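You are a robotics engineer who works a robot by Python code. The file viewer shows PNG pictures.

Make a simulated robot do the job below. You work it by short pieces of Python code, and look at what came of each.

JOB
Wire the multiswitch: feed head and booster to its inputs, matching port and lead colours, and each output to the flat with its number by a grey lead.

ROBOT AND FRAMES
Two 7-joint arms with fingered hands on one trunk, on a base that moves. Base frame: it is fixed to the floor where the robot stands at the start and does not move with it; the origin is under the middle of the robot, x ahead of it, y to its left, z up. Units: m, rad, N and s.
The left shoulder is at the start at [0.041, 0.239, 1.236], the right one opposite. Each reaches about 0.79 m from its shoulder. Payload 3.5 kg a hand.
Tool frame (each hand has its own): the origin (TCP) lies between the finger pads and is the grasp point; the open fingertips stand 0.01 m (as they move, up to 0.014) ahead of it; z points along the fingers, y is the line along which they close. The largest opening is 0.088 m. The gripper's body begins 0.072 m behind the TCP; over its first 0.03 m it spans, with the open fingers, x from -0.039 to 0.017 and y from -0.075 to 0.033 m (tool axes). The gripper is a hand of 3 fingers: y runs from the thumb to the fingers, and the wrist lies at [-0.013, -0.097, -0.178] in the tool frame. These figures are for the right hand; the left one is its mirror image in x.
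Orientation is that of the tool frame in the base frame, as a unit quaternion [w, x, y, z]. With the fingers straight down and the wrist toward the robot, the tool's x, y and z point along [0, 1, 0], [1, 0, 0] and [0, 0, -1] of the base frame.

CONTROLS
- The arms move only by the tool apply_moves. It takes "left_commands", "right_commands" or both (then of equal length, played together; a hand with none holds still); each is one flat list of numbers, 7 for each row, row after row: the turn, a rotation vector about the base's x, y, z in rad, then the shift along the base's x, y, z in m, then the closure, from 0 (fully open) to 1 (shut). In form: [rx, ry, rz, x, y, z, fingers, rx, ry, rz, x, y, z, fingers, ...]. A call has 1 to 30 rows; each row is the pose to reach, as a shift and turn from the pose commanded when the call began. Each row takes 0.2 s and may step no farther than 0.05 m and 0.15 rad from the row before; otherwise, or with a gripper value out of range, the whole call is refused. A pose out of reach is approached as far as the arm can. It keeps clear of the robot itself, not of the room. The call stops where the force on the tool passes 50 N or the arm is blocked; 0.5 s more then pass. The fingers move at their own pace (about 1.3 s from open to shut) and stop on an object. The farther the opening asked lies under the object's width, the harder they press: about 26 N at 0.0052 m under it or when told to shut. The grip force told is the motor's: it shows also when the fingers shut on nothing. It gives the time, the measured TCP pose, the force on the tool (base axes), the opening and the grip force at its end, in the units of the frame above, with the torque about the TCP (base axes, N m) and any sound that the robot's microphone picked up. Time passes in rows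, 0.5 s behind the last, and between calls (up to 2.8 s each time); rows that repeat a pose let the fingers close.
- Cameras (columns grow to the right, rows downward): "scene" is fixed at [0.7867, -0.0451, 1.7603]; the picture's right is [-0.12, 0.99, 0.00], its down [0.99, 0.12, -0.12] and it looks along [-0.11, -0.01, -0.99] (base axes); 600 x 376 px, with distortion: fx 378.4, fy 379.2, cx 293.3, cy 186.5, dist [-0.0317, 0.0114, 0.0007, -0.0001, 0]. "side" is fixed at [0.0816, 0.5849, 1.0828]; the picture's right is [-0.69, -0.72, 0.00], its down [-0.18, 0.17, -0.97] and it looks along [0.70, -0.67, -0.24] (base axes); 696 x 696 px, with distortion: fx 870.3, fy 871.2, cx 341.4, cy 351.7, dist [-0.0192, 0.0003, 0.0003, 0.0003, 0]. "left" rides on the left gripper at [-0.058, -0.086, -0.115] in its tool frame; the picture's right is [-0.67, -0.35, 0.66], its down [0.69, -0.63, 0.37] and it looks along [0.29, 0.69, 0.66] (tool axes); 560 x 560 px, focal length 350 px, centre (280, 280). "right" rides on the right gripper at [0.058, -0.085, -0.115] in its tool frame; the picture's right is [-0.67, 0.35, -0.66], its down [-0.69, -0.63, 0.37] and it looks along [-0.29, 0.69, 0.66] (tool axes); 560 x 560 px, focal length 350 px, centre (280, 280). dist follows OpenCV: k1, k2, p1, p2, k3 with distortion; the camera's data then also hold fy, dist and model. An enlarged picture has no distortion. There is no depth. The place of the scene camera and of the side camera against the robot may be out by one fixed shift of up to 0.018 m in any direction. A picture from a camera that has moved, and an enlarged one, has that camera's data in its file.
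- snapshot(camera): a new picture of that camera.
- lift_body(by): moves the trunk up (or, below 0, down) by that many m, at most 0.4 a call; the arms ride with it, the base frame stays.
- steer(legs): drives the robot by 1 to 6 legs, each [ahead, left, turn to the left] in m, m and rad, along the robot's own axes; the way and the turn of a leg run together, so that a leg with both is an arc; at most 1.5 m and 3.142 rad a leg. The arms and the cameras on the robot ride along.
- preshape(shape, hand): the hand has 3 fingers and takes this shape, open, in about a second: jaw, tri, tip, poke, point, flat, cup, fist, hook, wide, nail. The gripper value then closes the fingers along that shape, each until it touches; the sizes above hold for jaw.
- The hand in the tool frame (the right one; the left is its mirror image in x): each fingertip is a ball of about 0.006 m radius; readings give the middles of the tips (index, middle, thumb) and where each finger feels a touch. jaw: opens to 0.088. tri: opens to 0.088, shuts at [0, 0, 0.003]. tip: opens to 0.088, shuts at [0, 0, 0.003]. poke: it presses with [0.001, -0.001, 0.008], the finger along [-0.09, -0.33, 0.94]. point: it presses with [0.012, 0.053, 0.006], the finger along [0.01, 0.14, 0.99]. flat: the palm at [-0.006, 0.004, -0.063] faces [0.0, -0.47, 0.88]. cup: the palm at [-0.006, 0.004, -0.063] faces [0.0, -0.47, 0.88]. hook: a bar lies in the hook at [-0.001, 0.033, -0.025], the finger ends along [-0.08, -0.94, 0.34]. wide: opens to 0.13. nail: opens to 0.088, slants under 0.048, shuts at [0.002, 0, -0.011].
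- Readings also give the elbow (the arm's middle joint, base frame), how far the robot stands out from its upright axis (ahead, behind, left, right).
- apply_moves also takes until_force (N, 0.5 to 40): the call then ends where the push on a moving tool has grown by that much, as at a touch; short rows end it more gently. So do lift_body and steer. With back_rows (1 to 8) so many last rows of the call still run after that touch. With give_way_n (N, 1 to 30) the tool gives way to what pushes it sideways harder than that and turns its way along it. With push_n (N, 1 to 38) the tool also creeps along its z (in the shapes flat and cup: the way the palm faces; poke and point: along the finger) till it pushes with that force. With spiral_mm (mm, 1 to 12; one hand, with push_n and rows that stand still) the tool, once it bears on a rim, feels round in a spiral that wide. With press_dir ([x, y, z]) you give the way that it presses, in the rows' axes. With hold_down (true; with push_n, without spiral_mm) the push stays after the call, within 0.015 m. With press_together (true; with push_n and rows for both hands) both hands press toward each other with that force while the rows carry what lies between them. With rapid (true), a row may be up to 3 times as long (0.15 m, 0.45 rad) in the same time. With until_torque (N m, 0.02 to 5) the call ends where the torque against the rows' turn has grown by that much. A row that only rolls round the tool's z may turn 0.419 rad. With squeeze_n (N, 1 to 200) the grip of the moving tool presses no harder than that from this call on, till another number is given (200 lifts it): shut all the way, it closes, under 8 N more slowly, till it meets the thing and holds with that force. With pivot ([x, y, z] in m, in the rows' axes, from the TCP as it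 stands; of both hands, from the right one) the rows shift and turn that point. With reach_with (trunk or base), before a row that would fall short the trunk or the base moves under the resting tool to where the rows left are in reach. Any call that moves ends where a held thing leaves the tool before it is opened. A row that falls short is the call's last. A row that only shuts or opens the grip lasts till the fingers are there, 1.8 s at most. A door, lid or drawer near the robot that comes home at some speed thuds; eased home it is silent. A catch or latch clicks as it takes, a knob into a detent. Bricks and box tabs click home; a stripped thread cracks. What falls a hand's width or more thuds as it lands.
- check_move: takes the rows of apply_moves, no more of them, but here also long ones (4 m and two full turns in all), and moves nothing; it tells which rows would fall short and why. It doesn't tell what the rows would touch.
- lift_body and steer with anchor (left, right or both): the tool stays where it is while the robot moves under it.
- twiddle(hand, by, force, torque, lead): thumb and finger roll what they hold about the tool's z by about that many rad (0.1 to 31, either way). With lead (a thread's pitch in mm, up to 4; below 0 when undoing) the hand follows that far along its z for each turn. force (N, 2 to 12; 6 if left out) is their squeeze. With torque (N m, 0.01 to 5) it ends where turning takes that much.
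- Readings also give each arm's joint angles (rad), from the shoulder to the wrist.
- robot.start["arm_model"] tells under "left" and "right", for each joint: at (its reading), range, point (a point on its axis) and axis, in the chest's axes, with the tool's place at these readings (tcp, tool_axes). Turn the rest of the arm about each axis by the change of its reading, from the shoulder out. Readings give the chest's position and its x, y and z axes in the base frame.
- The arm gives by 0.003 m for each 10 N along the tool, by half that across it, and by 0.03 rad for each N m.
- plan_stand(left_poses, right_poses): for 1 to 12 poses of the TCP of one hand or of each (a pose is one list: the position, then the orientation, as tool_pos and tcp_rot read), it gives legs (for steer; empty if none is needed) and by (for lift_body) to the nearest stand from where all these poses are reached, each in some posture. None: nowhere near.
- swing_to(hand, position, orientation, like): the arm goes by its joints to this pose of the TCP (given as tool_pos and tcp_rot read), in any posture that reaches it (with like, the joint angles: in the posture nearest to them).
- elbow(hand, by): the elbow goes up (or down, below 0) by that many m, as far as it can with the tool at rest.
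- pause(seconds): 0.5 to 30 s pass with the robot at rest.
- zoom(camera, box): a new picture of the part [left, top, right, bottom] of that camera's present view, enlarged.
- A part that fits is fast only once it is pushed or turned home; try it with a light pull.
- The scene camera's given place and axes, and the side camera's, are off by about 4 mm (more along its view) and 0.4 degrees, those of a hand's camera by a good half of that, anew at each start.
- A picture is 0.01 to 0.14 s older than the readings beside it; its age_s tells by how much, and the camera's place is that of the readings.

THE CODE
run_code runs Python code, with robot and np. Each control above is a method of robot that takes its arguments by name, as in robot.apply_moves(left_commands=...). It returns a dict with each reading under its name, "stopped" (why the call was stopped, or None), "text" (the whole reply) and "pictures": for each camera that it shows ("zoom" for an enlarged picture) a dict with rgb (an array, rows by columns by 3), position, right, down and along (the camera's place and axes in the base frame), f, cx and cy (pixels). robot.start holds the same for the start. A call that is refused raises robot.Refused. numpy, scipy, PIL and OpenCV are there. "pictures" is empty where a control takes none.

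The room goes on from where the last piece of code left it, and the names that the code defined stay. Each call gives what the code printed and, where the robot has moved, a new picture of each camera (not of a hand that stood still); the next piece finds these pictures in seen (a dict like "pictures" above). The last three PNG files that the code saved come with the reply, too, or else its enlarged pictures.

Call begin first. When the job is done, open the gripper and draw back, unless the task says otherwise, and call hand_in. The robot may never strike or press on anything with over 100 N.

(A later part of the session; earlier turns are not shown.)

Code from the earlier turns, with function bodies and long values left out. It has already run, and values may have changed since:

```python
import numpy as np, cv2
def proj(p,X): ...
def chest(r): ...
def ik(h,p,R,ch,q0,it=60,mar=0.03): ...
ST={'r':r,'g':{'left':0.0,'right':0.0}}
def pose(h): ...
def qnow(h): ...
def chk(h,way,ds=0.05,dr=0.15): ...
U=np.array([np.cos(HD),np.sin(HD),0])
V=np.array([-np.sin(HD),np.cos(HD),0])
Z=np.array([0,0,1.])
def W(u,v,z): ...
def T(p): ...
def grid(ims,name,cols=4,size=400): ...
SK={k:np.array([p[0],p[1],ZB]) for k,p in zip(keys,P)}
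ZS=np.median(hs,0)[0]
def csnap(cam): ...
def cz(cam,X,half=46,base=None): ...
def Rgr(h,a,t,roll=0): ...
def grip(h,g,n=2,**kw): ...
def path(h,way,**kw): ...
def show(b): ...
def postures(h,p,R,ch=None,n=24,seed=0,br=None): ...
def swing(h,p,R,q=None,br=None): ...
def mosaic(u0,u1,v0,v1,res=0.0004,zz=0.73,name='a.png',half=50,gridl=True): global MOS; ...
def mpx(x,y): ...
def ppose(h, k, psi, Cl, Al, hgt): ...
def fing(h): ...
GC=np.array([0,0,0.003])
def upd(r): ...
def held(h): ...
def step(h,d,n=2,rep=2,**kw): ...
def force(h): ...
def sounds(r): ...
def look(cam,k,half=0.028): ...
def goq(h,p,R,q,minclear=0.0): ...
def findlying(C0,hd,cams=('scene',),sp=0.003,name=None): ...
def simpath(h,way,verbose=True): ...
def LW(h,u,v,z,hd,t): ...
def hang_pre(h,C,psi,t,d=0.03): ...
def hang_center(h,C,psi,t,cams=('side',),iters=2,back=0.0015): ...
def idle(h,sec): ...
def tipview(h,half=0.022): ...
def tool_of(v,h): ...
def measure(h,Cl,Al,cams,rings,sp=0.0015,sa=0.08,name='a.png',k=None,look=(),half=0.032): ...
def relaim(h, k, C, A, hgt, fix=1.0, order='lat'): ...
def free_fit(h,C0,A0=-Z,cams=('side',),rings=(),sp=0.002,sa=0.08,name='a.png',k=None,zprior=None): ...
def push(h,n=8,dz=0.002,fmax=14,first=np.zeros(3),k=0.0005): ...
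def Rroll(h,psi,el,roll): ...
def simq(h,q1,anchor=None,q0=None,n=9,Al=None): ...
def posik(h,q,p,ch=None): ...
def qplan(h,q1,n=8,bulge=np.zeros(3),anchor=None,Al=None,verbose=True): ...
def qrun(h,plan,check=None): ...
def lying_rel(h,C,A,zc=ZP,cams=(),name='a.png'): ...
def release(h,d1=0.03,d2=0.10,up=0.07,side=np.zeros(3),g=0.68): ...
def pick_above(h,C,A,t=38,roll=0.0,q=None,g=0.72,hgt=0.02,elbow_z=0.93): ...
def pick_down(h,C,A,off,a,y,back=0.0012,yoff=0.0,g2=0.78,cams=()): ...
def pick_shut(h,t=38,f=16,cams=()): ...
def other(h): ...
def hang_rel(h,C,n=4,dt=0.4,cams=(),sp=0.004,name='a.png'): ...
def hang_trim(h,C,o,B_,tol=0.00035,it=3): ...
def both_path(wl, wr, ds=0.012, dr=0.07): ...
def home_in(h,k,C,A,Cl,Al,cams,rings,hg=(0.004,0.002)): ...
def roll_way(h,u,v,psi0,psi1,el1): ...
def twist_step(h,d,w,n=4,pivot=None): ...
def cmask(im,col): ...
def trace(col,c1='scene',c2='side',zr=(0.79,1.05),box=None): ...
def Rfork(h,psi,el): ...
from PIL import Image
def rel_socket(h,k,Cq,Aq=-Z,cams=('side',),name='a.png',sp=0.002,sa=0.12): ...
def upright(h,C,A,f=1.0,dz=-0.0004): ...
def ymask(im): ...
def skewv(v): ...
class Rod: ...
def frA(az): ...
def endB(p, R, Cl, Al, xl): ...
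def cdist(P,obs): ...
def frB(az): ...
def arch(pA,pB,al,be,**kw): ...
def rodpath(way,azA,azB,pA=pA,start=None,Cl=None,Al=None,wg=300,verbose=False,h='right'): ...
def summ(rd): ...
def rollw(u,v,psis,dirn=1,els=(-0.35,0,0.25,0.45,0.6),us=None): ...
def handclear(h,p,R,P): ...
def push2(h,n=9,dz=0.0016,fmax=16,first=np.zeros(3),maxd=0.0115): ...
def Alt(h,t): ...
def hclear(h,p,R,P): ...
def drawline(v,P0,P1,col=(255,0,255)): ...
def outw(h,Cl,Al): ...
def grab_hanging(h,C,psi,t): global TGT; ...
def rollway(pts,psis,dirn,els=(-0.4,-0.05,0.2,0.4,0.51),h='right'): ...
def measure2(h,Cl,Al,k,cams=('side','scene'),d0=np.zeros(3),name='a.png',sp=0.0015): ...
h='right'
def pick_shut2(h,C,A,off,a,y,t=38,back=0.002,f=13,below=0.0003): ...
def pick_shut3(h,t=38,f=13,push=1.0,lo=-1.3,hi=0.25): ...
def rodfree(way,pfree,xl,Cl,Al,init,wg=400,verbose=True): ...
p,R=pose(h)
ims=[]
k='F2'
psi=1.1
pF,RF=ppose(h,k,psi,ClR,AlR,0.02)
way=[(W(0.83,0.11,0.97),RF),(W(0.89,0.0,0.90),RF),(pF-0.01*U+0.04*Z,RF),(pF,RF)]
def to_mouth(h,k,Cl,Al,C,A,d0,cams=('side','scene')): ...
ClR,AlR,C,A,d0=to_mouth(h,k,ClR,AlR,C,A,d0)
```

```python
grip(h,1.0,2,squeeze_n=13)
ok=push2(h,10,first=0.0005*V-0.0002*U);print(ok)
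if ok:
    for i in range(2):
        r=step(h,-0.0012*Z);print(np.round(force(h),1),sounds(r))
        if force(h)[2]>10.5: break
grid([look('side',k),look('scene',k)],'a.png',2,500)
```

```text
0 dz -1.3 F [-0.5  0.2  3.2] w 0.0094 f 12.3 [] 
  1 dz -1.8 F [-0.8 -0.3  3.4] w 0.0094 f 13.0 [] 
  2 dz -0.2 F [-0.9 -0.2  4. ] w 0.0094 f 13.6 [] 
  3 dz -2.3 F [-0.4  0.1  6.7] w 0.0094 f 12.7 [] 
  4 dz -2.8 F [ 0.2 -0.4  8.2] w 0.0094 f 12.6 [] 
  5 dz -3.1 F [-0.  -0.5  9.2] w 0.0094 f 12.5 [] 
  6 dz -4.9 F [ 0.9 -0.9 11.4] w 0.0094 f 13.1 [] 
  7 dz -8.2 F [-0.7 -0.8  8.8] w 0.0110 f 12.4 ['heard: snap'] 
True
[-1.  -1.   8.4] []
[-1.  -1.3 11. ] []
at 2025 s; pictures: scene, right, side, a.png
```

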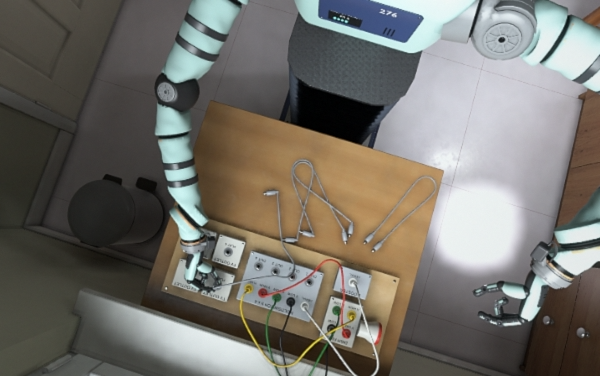

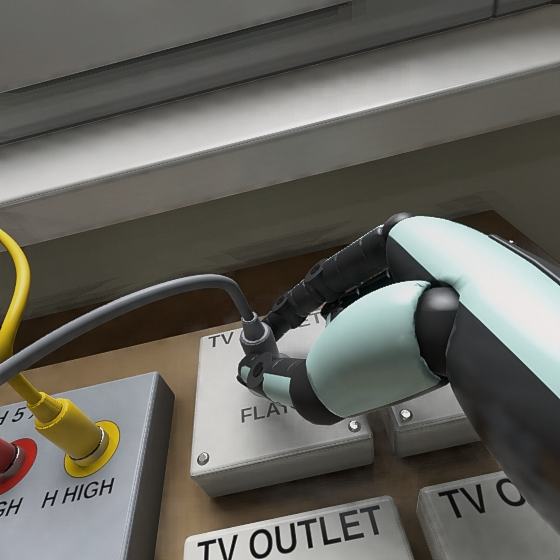

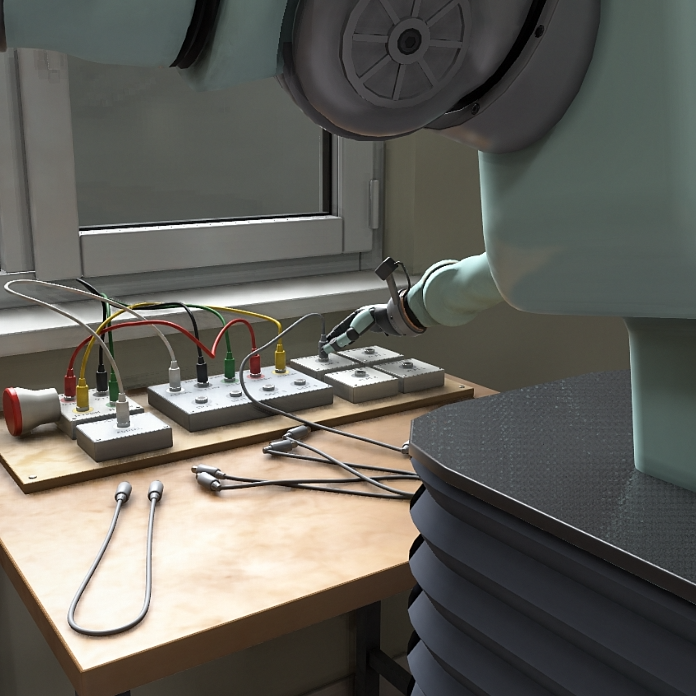

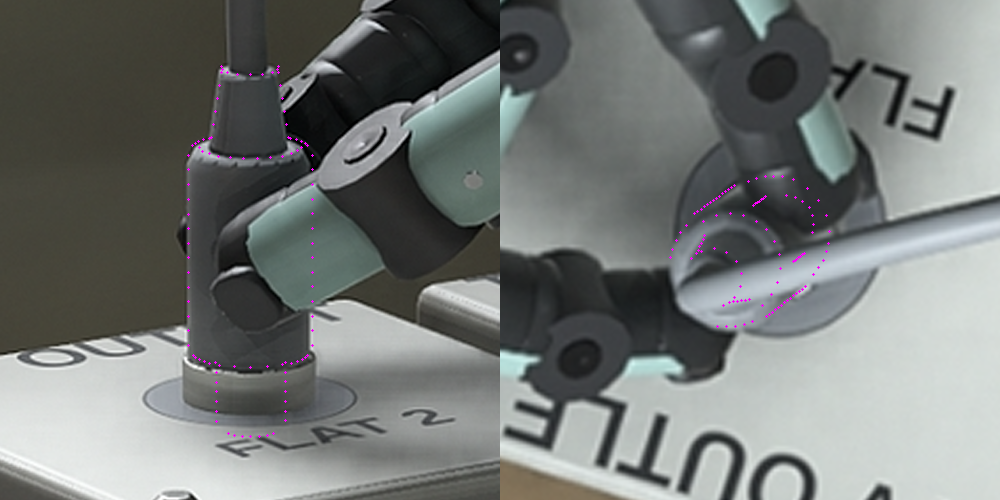

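```python
def let_go(h,d1=0.03,d2=0.08,up=0.03):
    step(h,0.004*Z,rep=1);grip(h,0.72,4);fing(h);p,R=pose(h)
    r=path(h,[(p-d1*R[:,2]+0.003*Z,R),(p-d2*R[:,2]+up*Z,R)],ds=0.01,until_force=3);print('  back',np.round(force(h),1),r['stopped']);return r
r=let_go(h)
if not r['stopped']: r=path(h,[(W(0.84,-0.18,0.93),pose(h)[1])],ds=0.025)
mosaic(0.52,1.05,-0.22,0.30,0.0005,name='a.png')
```

```text
t 2029.1 w 0.0257 f 0.0 tips [[0.0, 0.0183, 0.0032], [0.0004, -0.0184, 0.0019]] touch None F [-0.32, 0.34, 0.09]
  back [-0.3 -0.3  0. ] None
at 2036 s; pictures: scene, right, side, a.png
```

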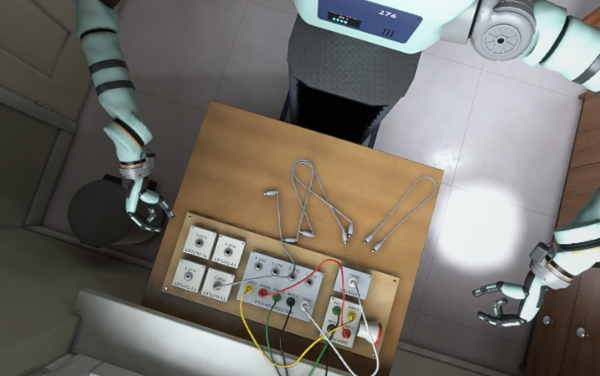

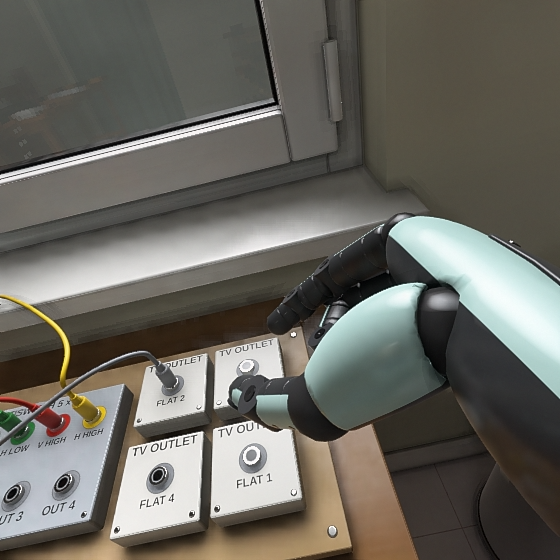

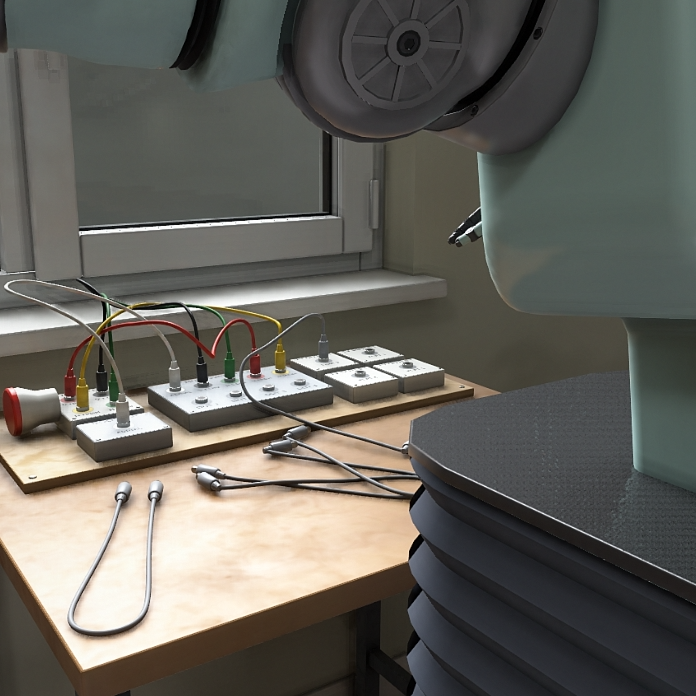

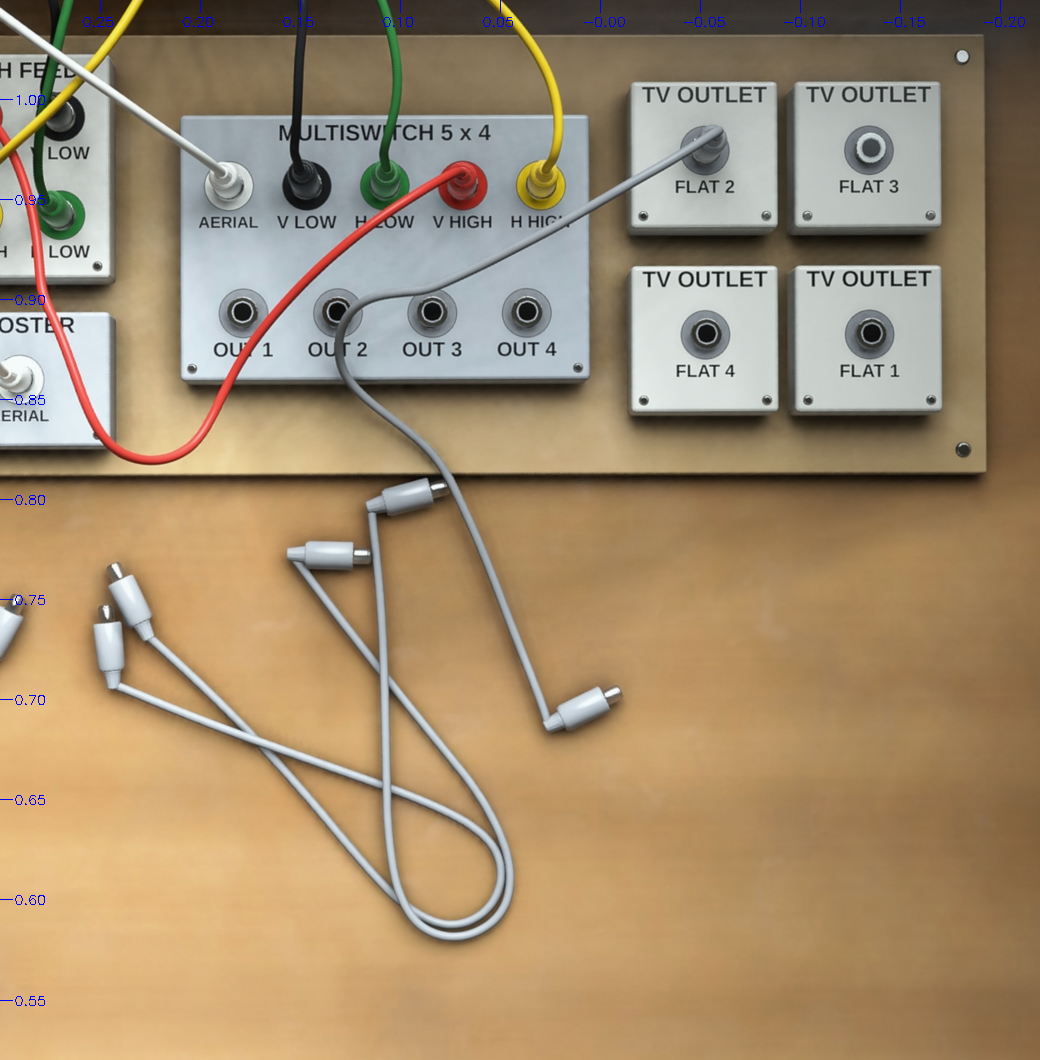

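```python
h='right'
C,A,vw=findlying(mpx(585,708),-66)
Rg=Rgr(h,A,np.radians(38));pg=C-Rg@GC
ps=postures(h,pg+0.04*Z,Rg,br=-1);b_=min(ps,key=lambda x:x[0]+3*max(0,0.93-x[2][2]));print(show(b_))
pm=W(0.72,-0.10,0.90);qm,e=ik(h,pm,Rg,chest(ST['r']),b_[1]);simq(h,qm,n=5)
goq(h,pm,Rg,qm)
C2,A2,off,a,y=pick_above(h,C,A,t=38,q=b_[1],g=0.72)
C3,A3,off,a,y=pick_down(h,C2,A2,off,a,y,back=0.001)
if abs(off@a-0.002)<0.003 and abs(off@y)<0.003 and abs(off[2])<0.002:
    ClR,AlR,C,A,ok=pick_shut3(h,f=12,lo=-1.6)
```

```text
lying [0.696  0.0084 0.7276] -64.6 [0.65]
0.03 q=[ 0.88  0.54 -1.28  1.94  0.67 -2.11  1.5 ] elbow=[ 0.53 -0.23  0.94]
  0.00 [ 0.84 -0.18  0.94] fingers [ 0.35  0.75 -0.57] tail [-0.01 -0.13  0.99] dist 0.000 clear 0.13
  0.25 [ 0.8  -0.14  0.88] fingers [ 0.17  0.51 -0.84] tail [0.06 0.27 0.96] dist 0.000 clear 0.08
  0.50 [ 0.77 -0.11  0.86] fingers [ 0.07  0.16 -0.99] tail [-0.01  0.64  0.77] dist 0.000 clear 0.10
  0.75 [ 0.74 -0.1   0.86] fingers [ 0.1  -0.23 -0.97] tail [-0.2   0.87  0.45] dist 0.000 clear 0.11
  1.00 [ 0.72 -0.1   0.9 ] fingers [ 0.26 -0.56 -0.79] tail [-0.43  0.9   0.06] dist 0.000 clear 0.14
  q [ 0.88  0.53 -1.33  1.89  0.61 -2.04  1.51] elbow [ 0.5248 -0.2249  0.9401] F [-0.2  0.2  0. ]
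  plug [0.6961 0.0084 0.7276] head -63.4 [0.59] | along 2.9, toward index -0.4, below 18.6 yaw err 1.0
  down: stopped in row 10 (right hand) [[0.003, 0.0198, 0.0099], None, [0.003, -0.0222, 0.0105]] [0. 0. 2.]
  plug [0.6966 0.008  0.7268] head -64.2 [0.5] | along -0.7, toward index -0.3, below -0.9 yaw err 0.3
  t 2047.3 w 0.0088 f 3.4 tips [[0.0014, 0.0104, 0.0037], [-0.0002, -0.0132, 0.0019]] touch [[0.0013, 0.007, 0.0057], None, [-0.0004, -0.0077, 0.0018]] F [0.47, 0.01, 1.13]
  Cl [ 0.0006 -0.0008  0.002 ] Al [-0.8086 -0.0266  0.5878] tilt 36.0 axis [ 0.4075 -0.9127  0.0309] [0.83]
  rel. to GC: outward -0.5 mm, toward pin -1.1 mm
  t 2049.3 w 0.0093 f 5.8 tips [[0.0014, 0.0104, 0.0037], [-0.0006, -0.0121, 0.0016]] touch [[0.0006, 0.0057, 0.0047], None, [0.0018, -0.0066, 0.0023]] F [-0.05, 0.02, -0.29]
  Cl [ 0.0008 -0.0002  0.0021] Al [-0.7953 -0.013   0.606 ] tilt 37.3 axis [ 0.4202 -0.9074  0.0086] [0.82]
  rel. to GC: outward -0.2 mm, toward pin -1.1 mm
at 2049 s; pictures: scene, right, side, b.png, a.png
```

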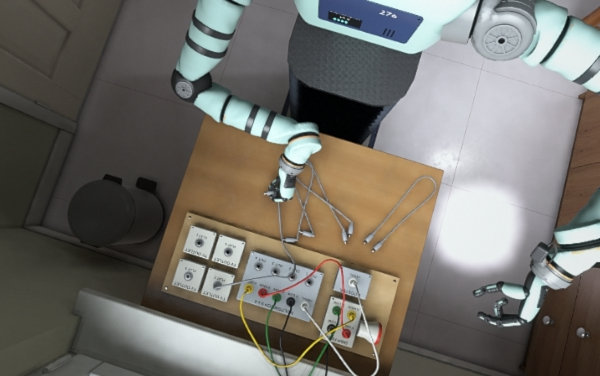

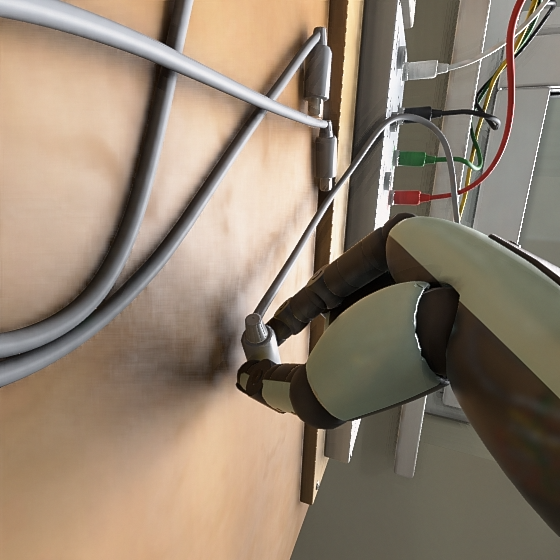

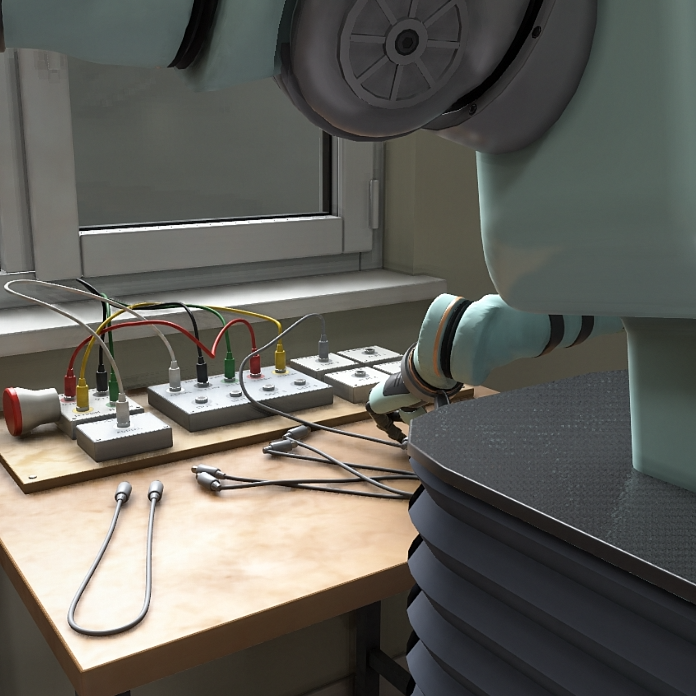

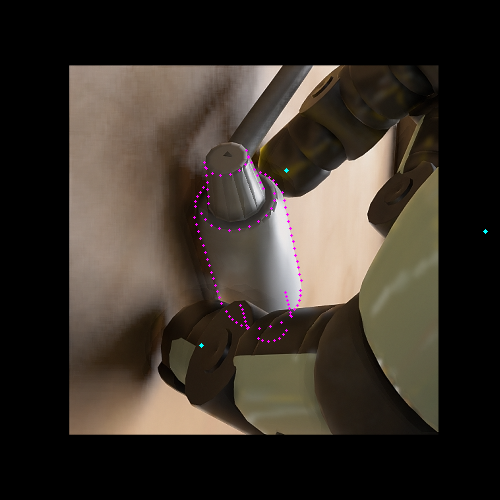

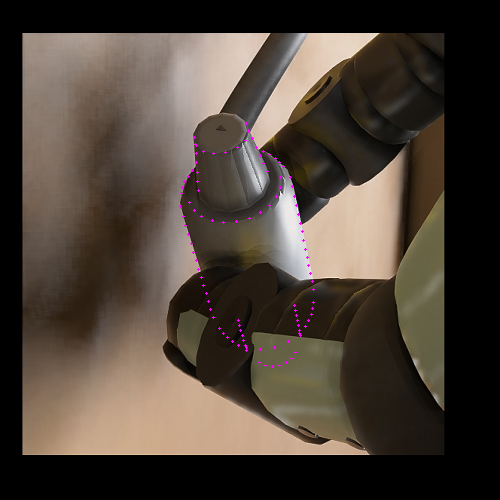

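```python
p,R=pose(h);r=swing(h,p+0.01*Z,R,q=qnow(h));fing(h);held(h)
way=[LW(h,0.71,-0.03,0.755,-90,37),LW(h,0.735,-0.07,0.76,-124,35)]
simpath(h,way)
r=path(h,way,ds=0.008,dr=0.08);held(h);fing(h);upd(robot.pause(seconds=0.5))
ClR,AlR,C,A=measure(h,ClR,AlR,[h],[],sp=0.001,sa=0.1)
```

```text
t 2050.1 w 0.0092 f 5.4 tips [[0.0014, 0.0104, 0.0037], [-0.0006, -0.0121, 0.0016]] touch [[0.0008, 0.0062, 0.0035], None, [0.0002, -0.0071, 0.0022]] F [-0.7, 0.3, -0.2]
   [ 0.71 -0.03  0.76] [ 0.72  0.38 -0.99  1.73  0.69 -2.38  1.68] err 0.0 clear -0.002 elbow [ 0.49 -0.19  0.9 ]
   [ 0.74 -0.07  0.76] [ 0.71  0.12 -0.56  1.39  0.67 -2.68  1.98] err 0.0 clear 0.003 elbow [ 0.49 -0.13  0.89]
  t 2053.2 w 0.0092 f 5.4 tips [[0.0014, 0.0104, 0.0037], [-0.0006, -0.0121, 0.0016]] touch [[0.0011, 0.0068, 0.0035], None, [0.0011, -0.0076, 0.002]] F [0.0, -0.2, 0.3]
  Cl [0.0007 0.     0.0019] Al [-0.8173 -0.0341  0.5753] tilt 35.1 axis [-0.5875 -0.8092  0.0023] [0.81]
  rel. to GC: outward -0.5 mm, toward pin -1.2 mm
at 2054 s; pictures: scene, right, side, a.png
```

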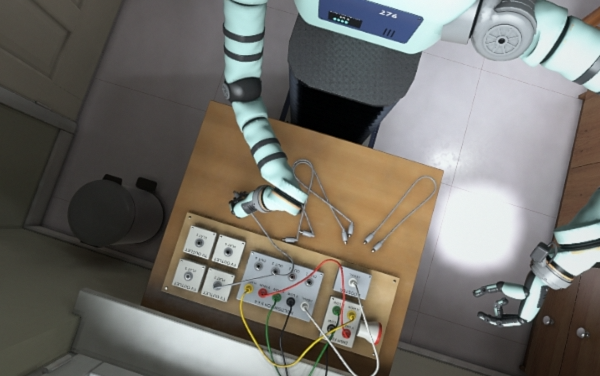

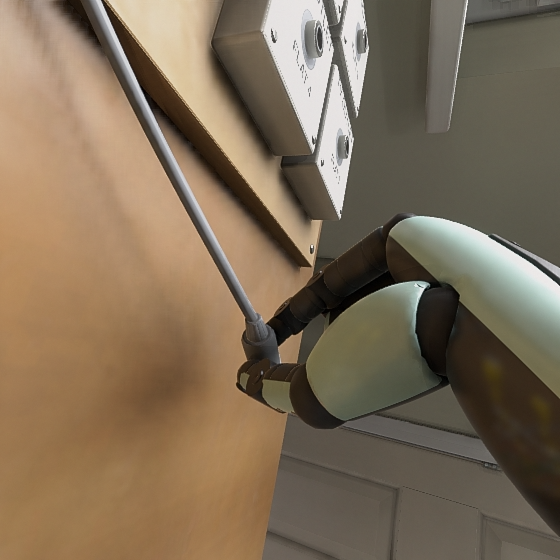

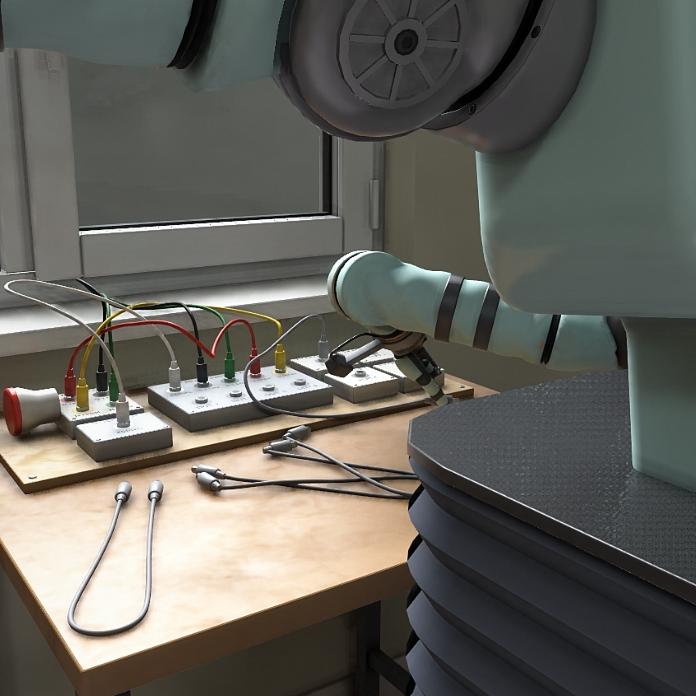

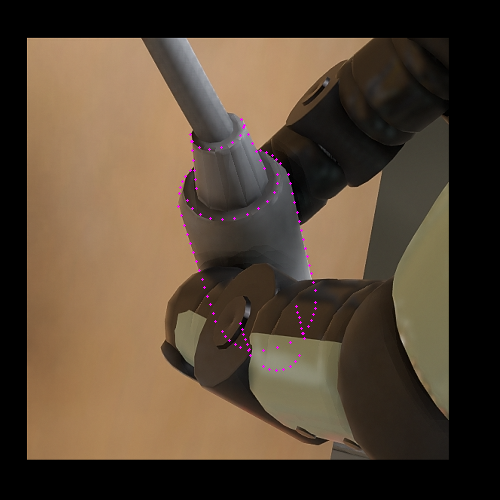

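```python
r=grip(h,1.0,3,squeeze_n=18);fing(h)
way=[LW(h,0.745,-0.065,0.81,-124,10),LW(h,0.765,-0.05,0.87,-122,-25),LW(h,0.79,-0.02,0.90,-118,-55)]
simpath(h,way)
for x in way:
    r=path(h,[x],ds=0.01,dr=0.07);held(h);print(np.round(qnow(h),2),np.round(force(h),1),r['right_gripper_width'],r['right_finger_force'],sounds(r))
ClR,AlR,C,A=measure(h,ClR,AlR,[h],[],sp=0.001,sa=0.15)
```

```text
t 2054.3 w 0.009 f 7.8 tips [[0.0006, 0.0101, 0.003], [-0.0006, -0.0121, 0.0016]] touch [[-0.0003, 0.0066, 0.0037], None, [-0.0004, -0.0071, 0.0022]] F [0.02, -0.22, 0.15]
   [ 0.75 -0.06  0.81] [ 0.61  0.22 -0.44  1.79  0.72 -2.51  1.95] err 0.0 clear 0.053 elbow [ 0.47 -0.16  0.88]
   [ 0.76 -0.05  0.87] [ 0.51  0.42 -0.33  2.08  0.75 -1.94  1.92] err 0.0 clear 0.076 elbow [ 0.45 -0.23  0.88]
   [ 0.79 -0.02  0.9 ] [ 0.39  0.46 -0.27  2.05  0.62 -1.2   1.79] err 0.0 clear 0.137 elbow [ 0.41 -0.25  0.87]
[ 0.62  0.21 -0.43  1.79  0.72 -2.52  1.95] [-0.6 -0.3 -1. ] 0.0085 8.4 []
[ 0.51  0.42 -0.32  2.09  0.75 -1.96  1.93] [-0.1 -0.4  0.1] 0.0085 7.9 []
[ 0.39  0.46 -0.26  2.06  0.63 -1.2   1.78] [0.6 0.  1.5] 0.0085 8.0 []
  Cl [ 0.0008 -0.0002  0.0023] Al [-0.8239 -0.0629  0.5633] tilt 34.4 axis [-0.0606  0.0202 -0.998 ] [0.85]
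  rel. to GC: outward -0.1 mm, toward pin -1.1 mm
at 2060 s; pictures: scene, right, side, a.png
```

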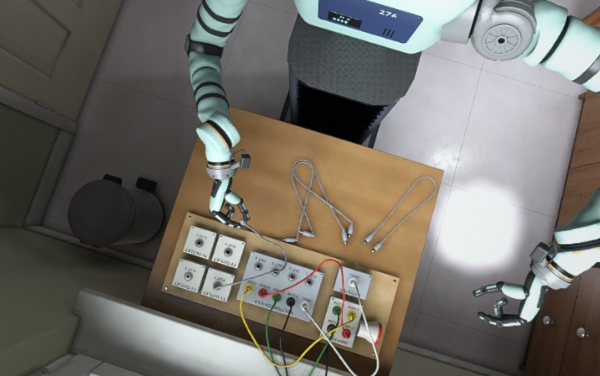

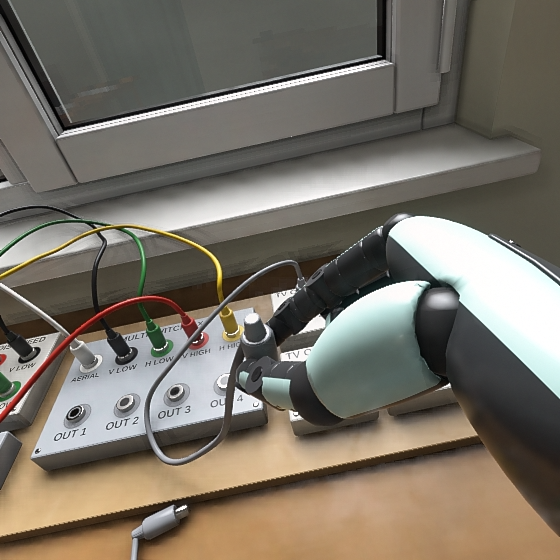

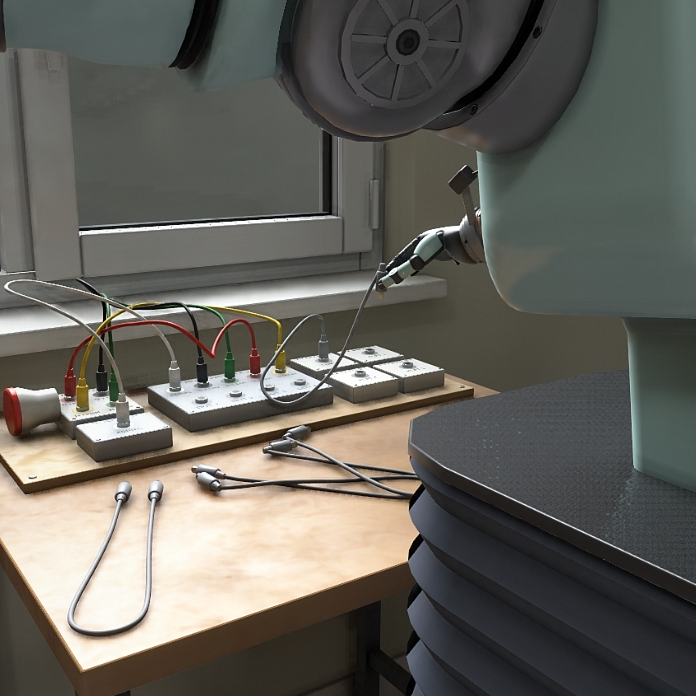

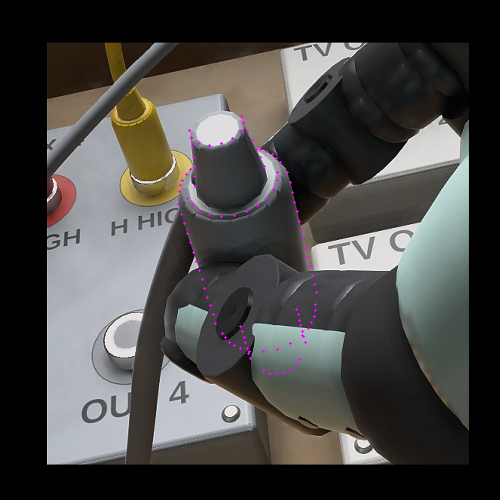

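```python
way=[LW(h,0.765,-0.05,0.87,-122,-25),LW(h,0.745,-0.065,0.81,-124,10),LW(h,0.735,-0.07,0.775,-124,35)]
r=path(h,way,ds=0.012,dr=0.09);held(h);upd(robot.pause(seconds=0.5))
ClR,AlR,C,A=measure(h,ClR,AlR,[h],[],sp=0.001,sa=0.1,name='b.png')
def tailviews(h,C,A,cams=('side','scene'),name='a.png'):
    tl=C-0.021*A;vs=[csnap(h)]+[cz(c,tl-0.03*A,58 if c=='side' else 50) for c in cams];ims=[]
    for v in vs:
        im=v['rgb'].copy()
        for x,y in proj(v,np.linspace(tl,tl-0.06*A,7)): cv2.circle(im,(int(round(x)),int(round(y))),2,(255,0,255),-1)
        ims.append(im)
    H=max(i.shape[0] for i in ims);Image.fromarray(np.hstack([np.pad(i,((0,H-i.shape[0]),(0,0),(0,0))) for i in ims])).save(name);print([i.shape for i in ims]);return vs
vs=tailviews(h,C,A)
```

```text
Cl [ 0.0006 -0.0001  0.0014] Al [-0.8168 -0.0594  0.5738] tilt 35.1 axis [-0.6111 -0.7915 -0.0039] [0.75]
  rel. to GC: outward -1.0 mm, toward pin -1.4 mm
[(560, 560, 3), (696, 696, 3), (377, 600, 3)]
at 2065 s; pictures: scene, right, side, b.png, a.png
```

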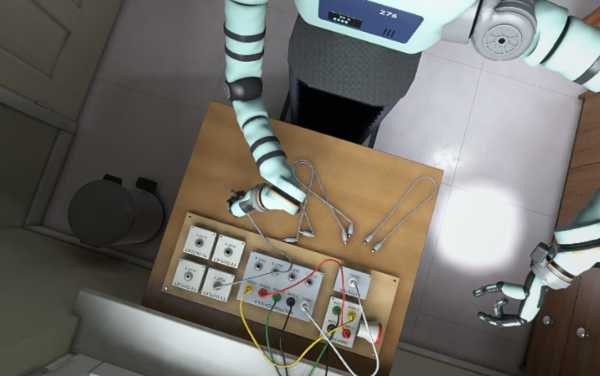

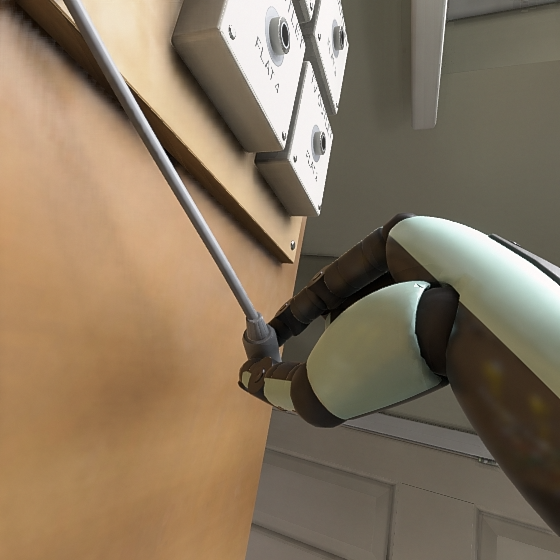

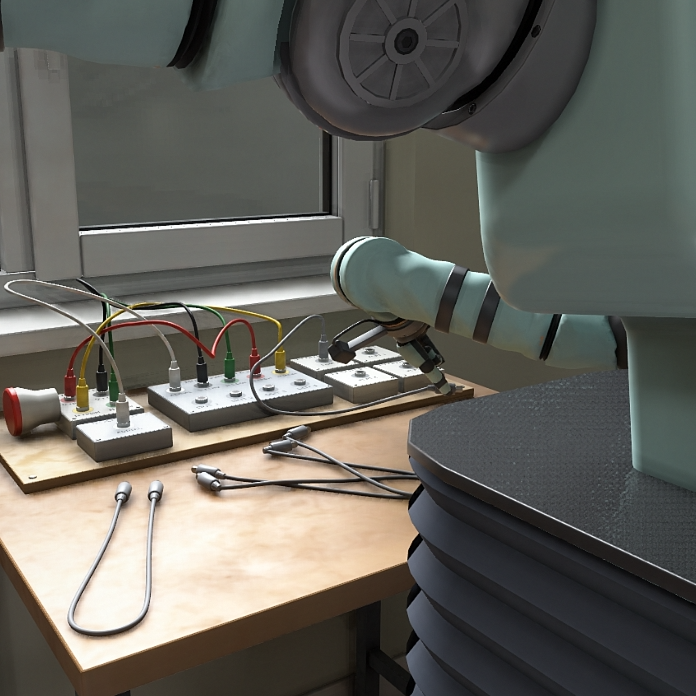

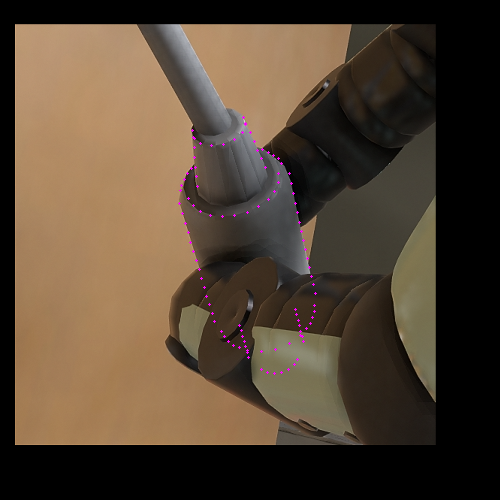

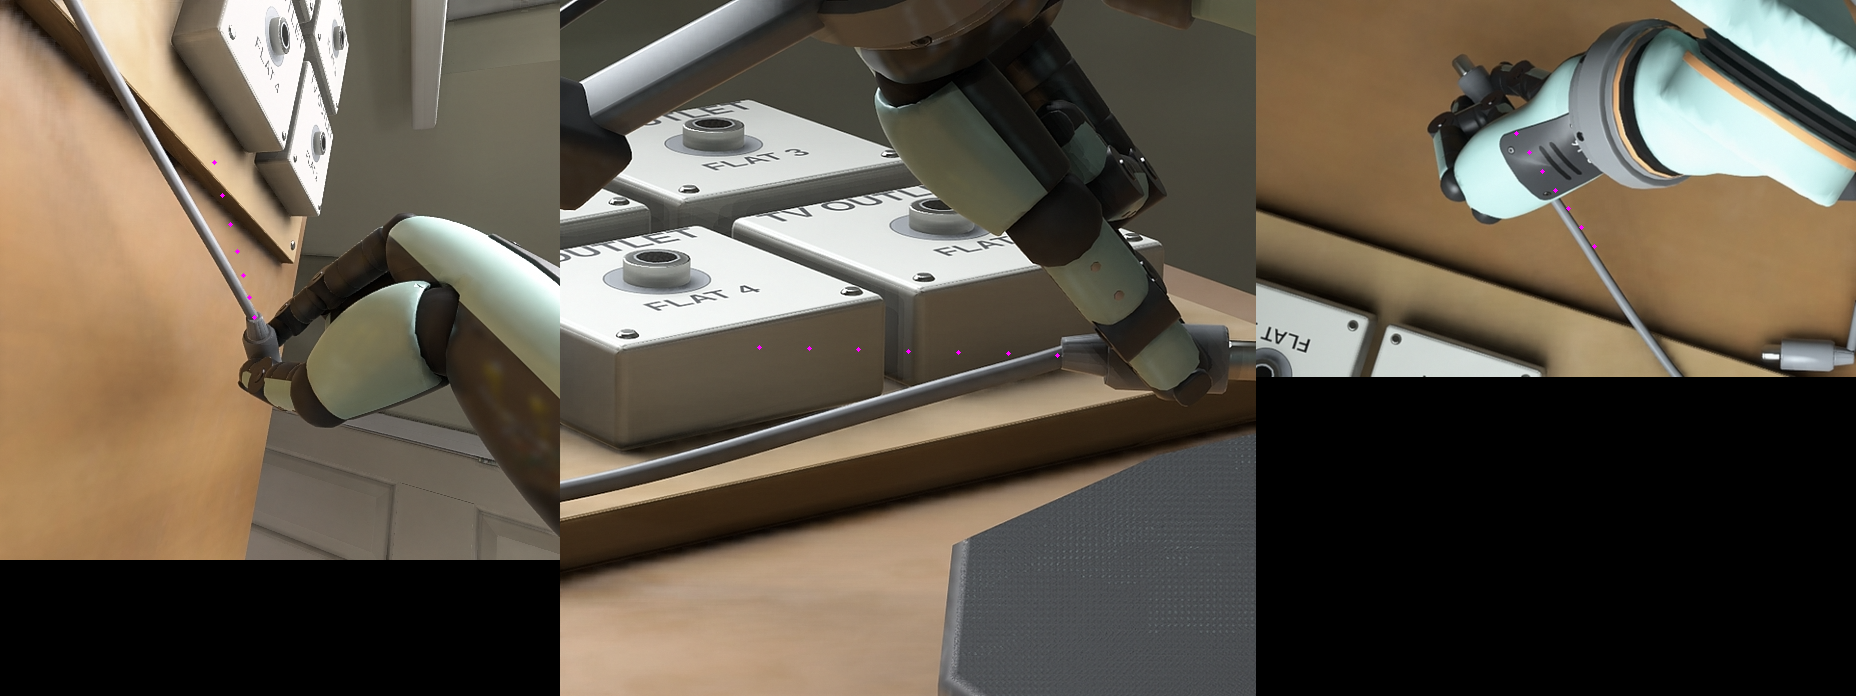

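```python
import inspect
print(pose('right'), qnow('right'))
```

```text
(array([ 0.711 , -0.2036,  0.7731]), array([[ 0.5796,  0.7117, -0.397 ],
       [ 0.5808, -0.7025, -0.4113],
       [-0.5715,  0.0078, -0.8205]])) [ 0.688  0.094 -0.508  1.443  0.63  -2.73   1.946]
at 2065 s; pictures: none, as the robot has not moved
```

```python
h='right'
print(ClR,AlR)
for z,t in ((0.76,40),(0.75,42),(0.745,45),(0.745,50)):
    w=LW(h,0.735,-0.07,z,-124,t)
    print(z,t,chk(h,[w])['text'][:200], T(w[1]@AlR), 'cam z',(w[0]+w[1]@np.array([0.058,-0.085,-0.115]))[2])
s=robot.snapshot(camera='scene'); Image.fromarray(s['pictures']['scene']['rgb']).resize((1200,752)).save('a.png')
s=robot.snapshot(camera='side'); Image.fromarray(s['pictures']['side']['rgb']).save('b.png')
s=robot.snapshot(camera='right'); Image.fromarray(s['pictures']['right']['rgb']).save('c.png')
```

```text
[ 0.0006 -0.0001  0.0014] [-0.8168 -0.0594  0.5738]
0.76 40 every row is in reach
right fingertips at the last pose, as now bent (base frame): [[0.715, -0.209, 0.758], [0.727, -0.18, 0.803], [0.701, -0.193, 0.76]] [-0.6054 -0.7913  0.0855] cam z 0.8108134295968632
0.75 42 every row is in reach
right fingertips at the last pose, as now bent (base frame): [[0.715, -0.209, 0.748], [0.728, -0.179, 0.792], [0.701, -0.193, 0.75]] [-0.6034 -0.7884  0.1202] cam z 0.7966520797610865
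0.745 45 every row is in reach
right fingertips at the last pose, as now bent (base frame): [[0.715, -0.209, 0.743], [0.729, -0.178, 0.786], [0.701, -0.193, 0.745]] [-0.5991 -0.782   0.1719] cam z 0.7853050865276332
0.745 50 every row is in reach
right fingertips at the last pose, as now bent (base frame): [[0.715, -0.209, 0.744], [0.731, -0.175, 0.783], [0.701, -0.194, 0.745]] [-0.5886 -0.7665  0.2569] cam z 0.7744899974130512
at 2065 s; pictures: scene, side, a.png, b.png, c.png
```

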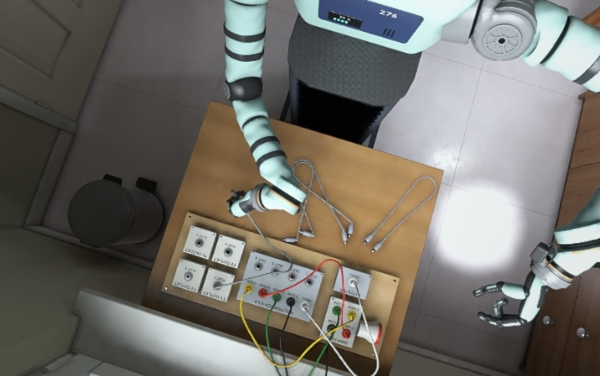

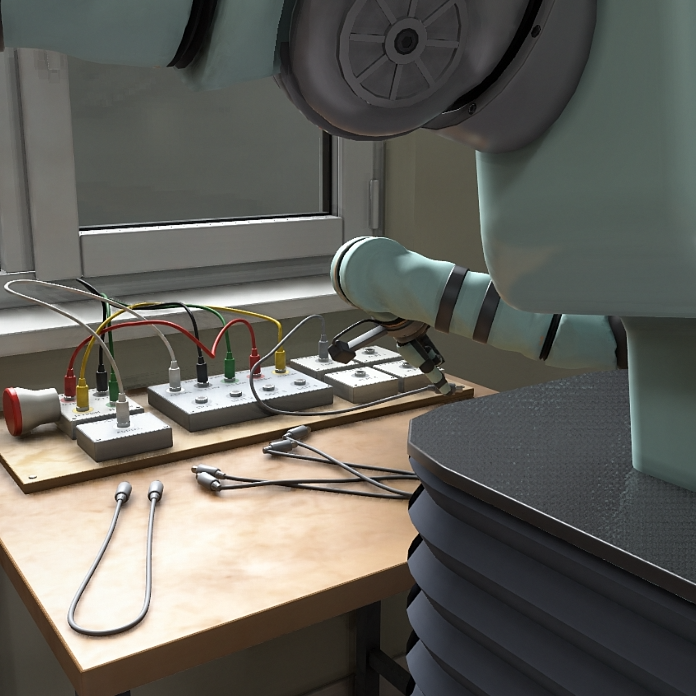

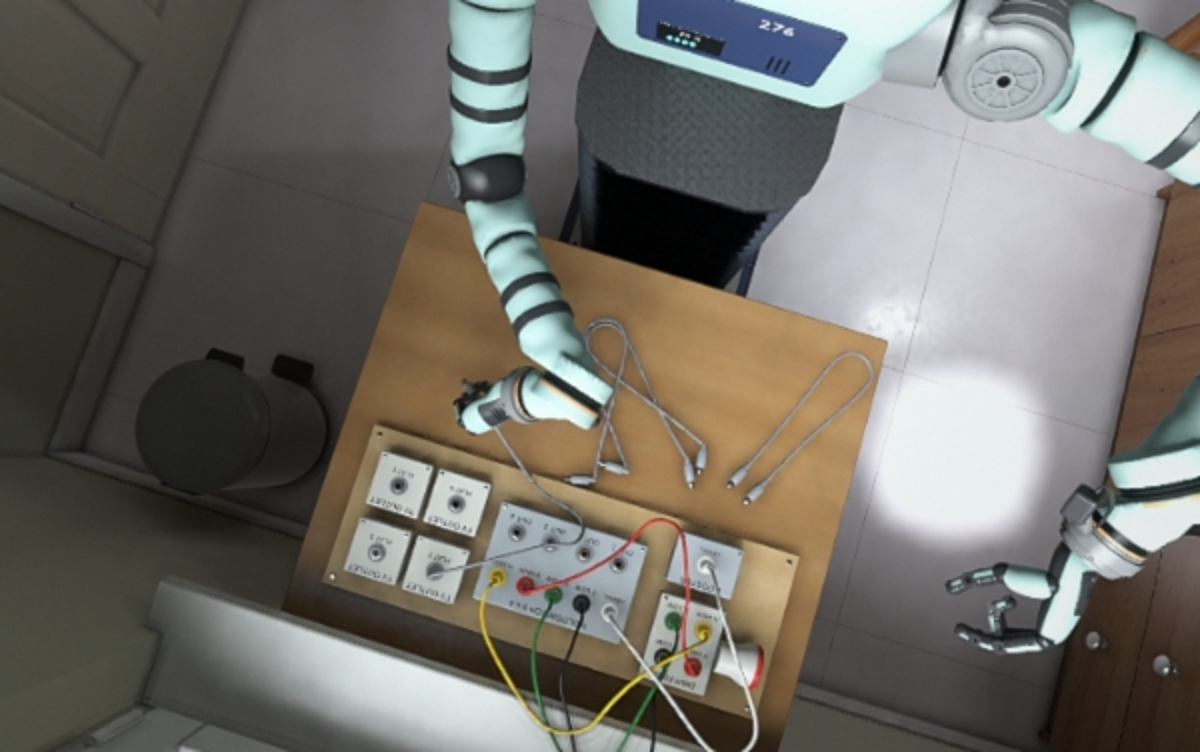

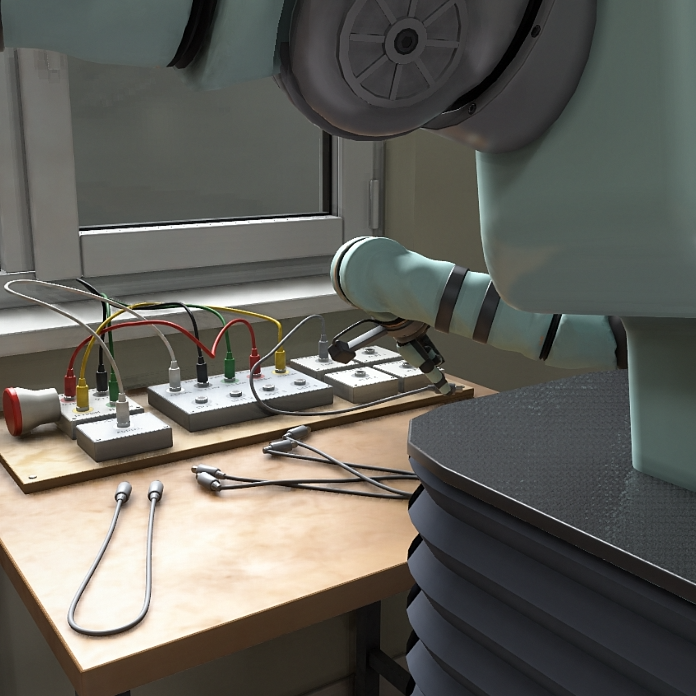

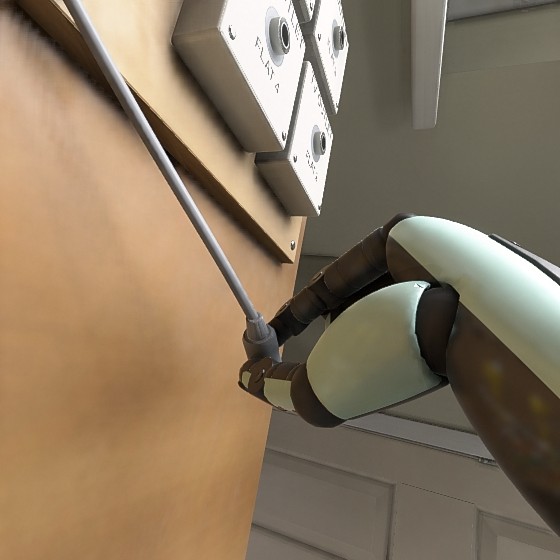

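```python
h='right'
w=LW(h,0.735,-0.07,0.762,-124,45)
print(T(w[0]+w[1]@np.array([0.058,-0.085,-0.115])))
r=path(h,[w],ds=0.005,dr=0.04,until_force=4);print(r['stopped'],force(h),qnow(h),r['right_gripper_width'],r['right_finger_force'])
upd(robot.pause(seconds=0.6))
p,R=pose(h);vs=tailviews(h,p+R@ClR,R@AlR)
```

```text
[0.7329 0.0789 0.8023]
None [ 0.4378  0.3851 -0.5   ] [ 0.745  0.037 -0.529  1.244  0.595 -2.772  1.929] 0.0083 8.2
[(560, 560, 3), (696, 696, 3), (377, 600, 3)]
at 2067 s; pictures: scene, right, side, a.png
```

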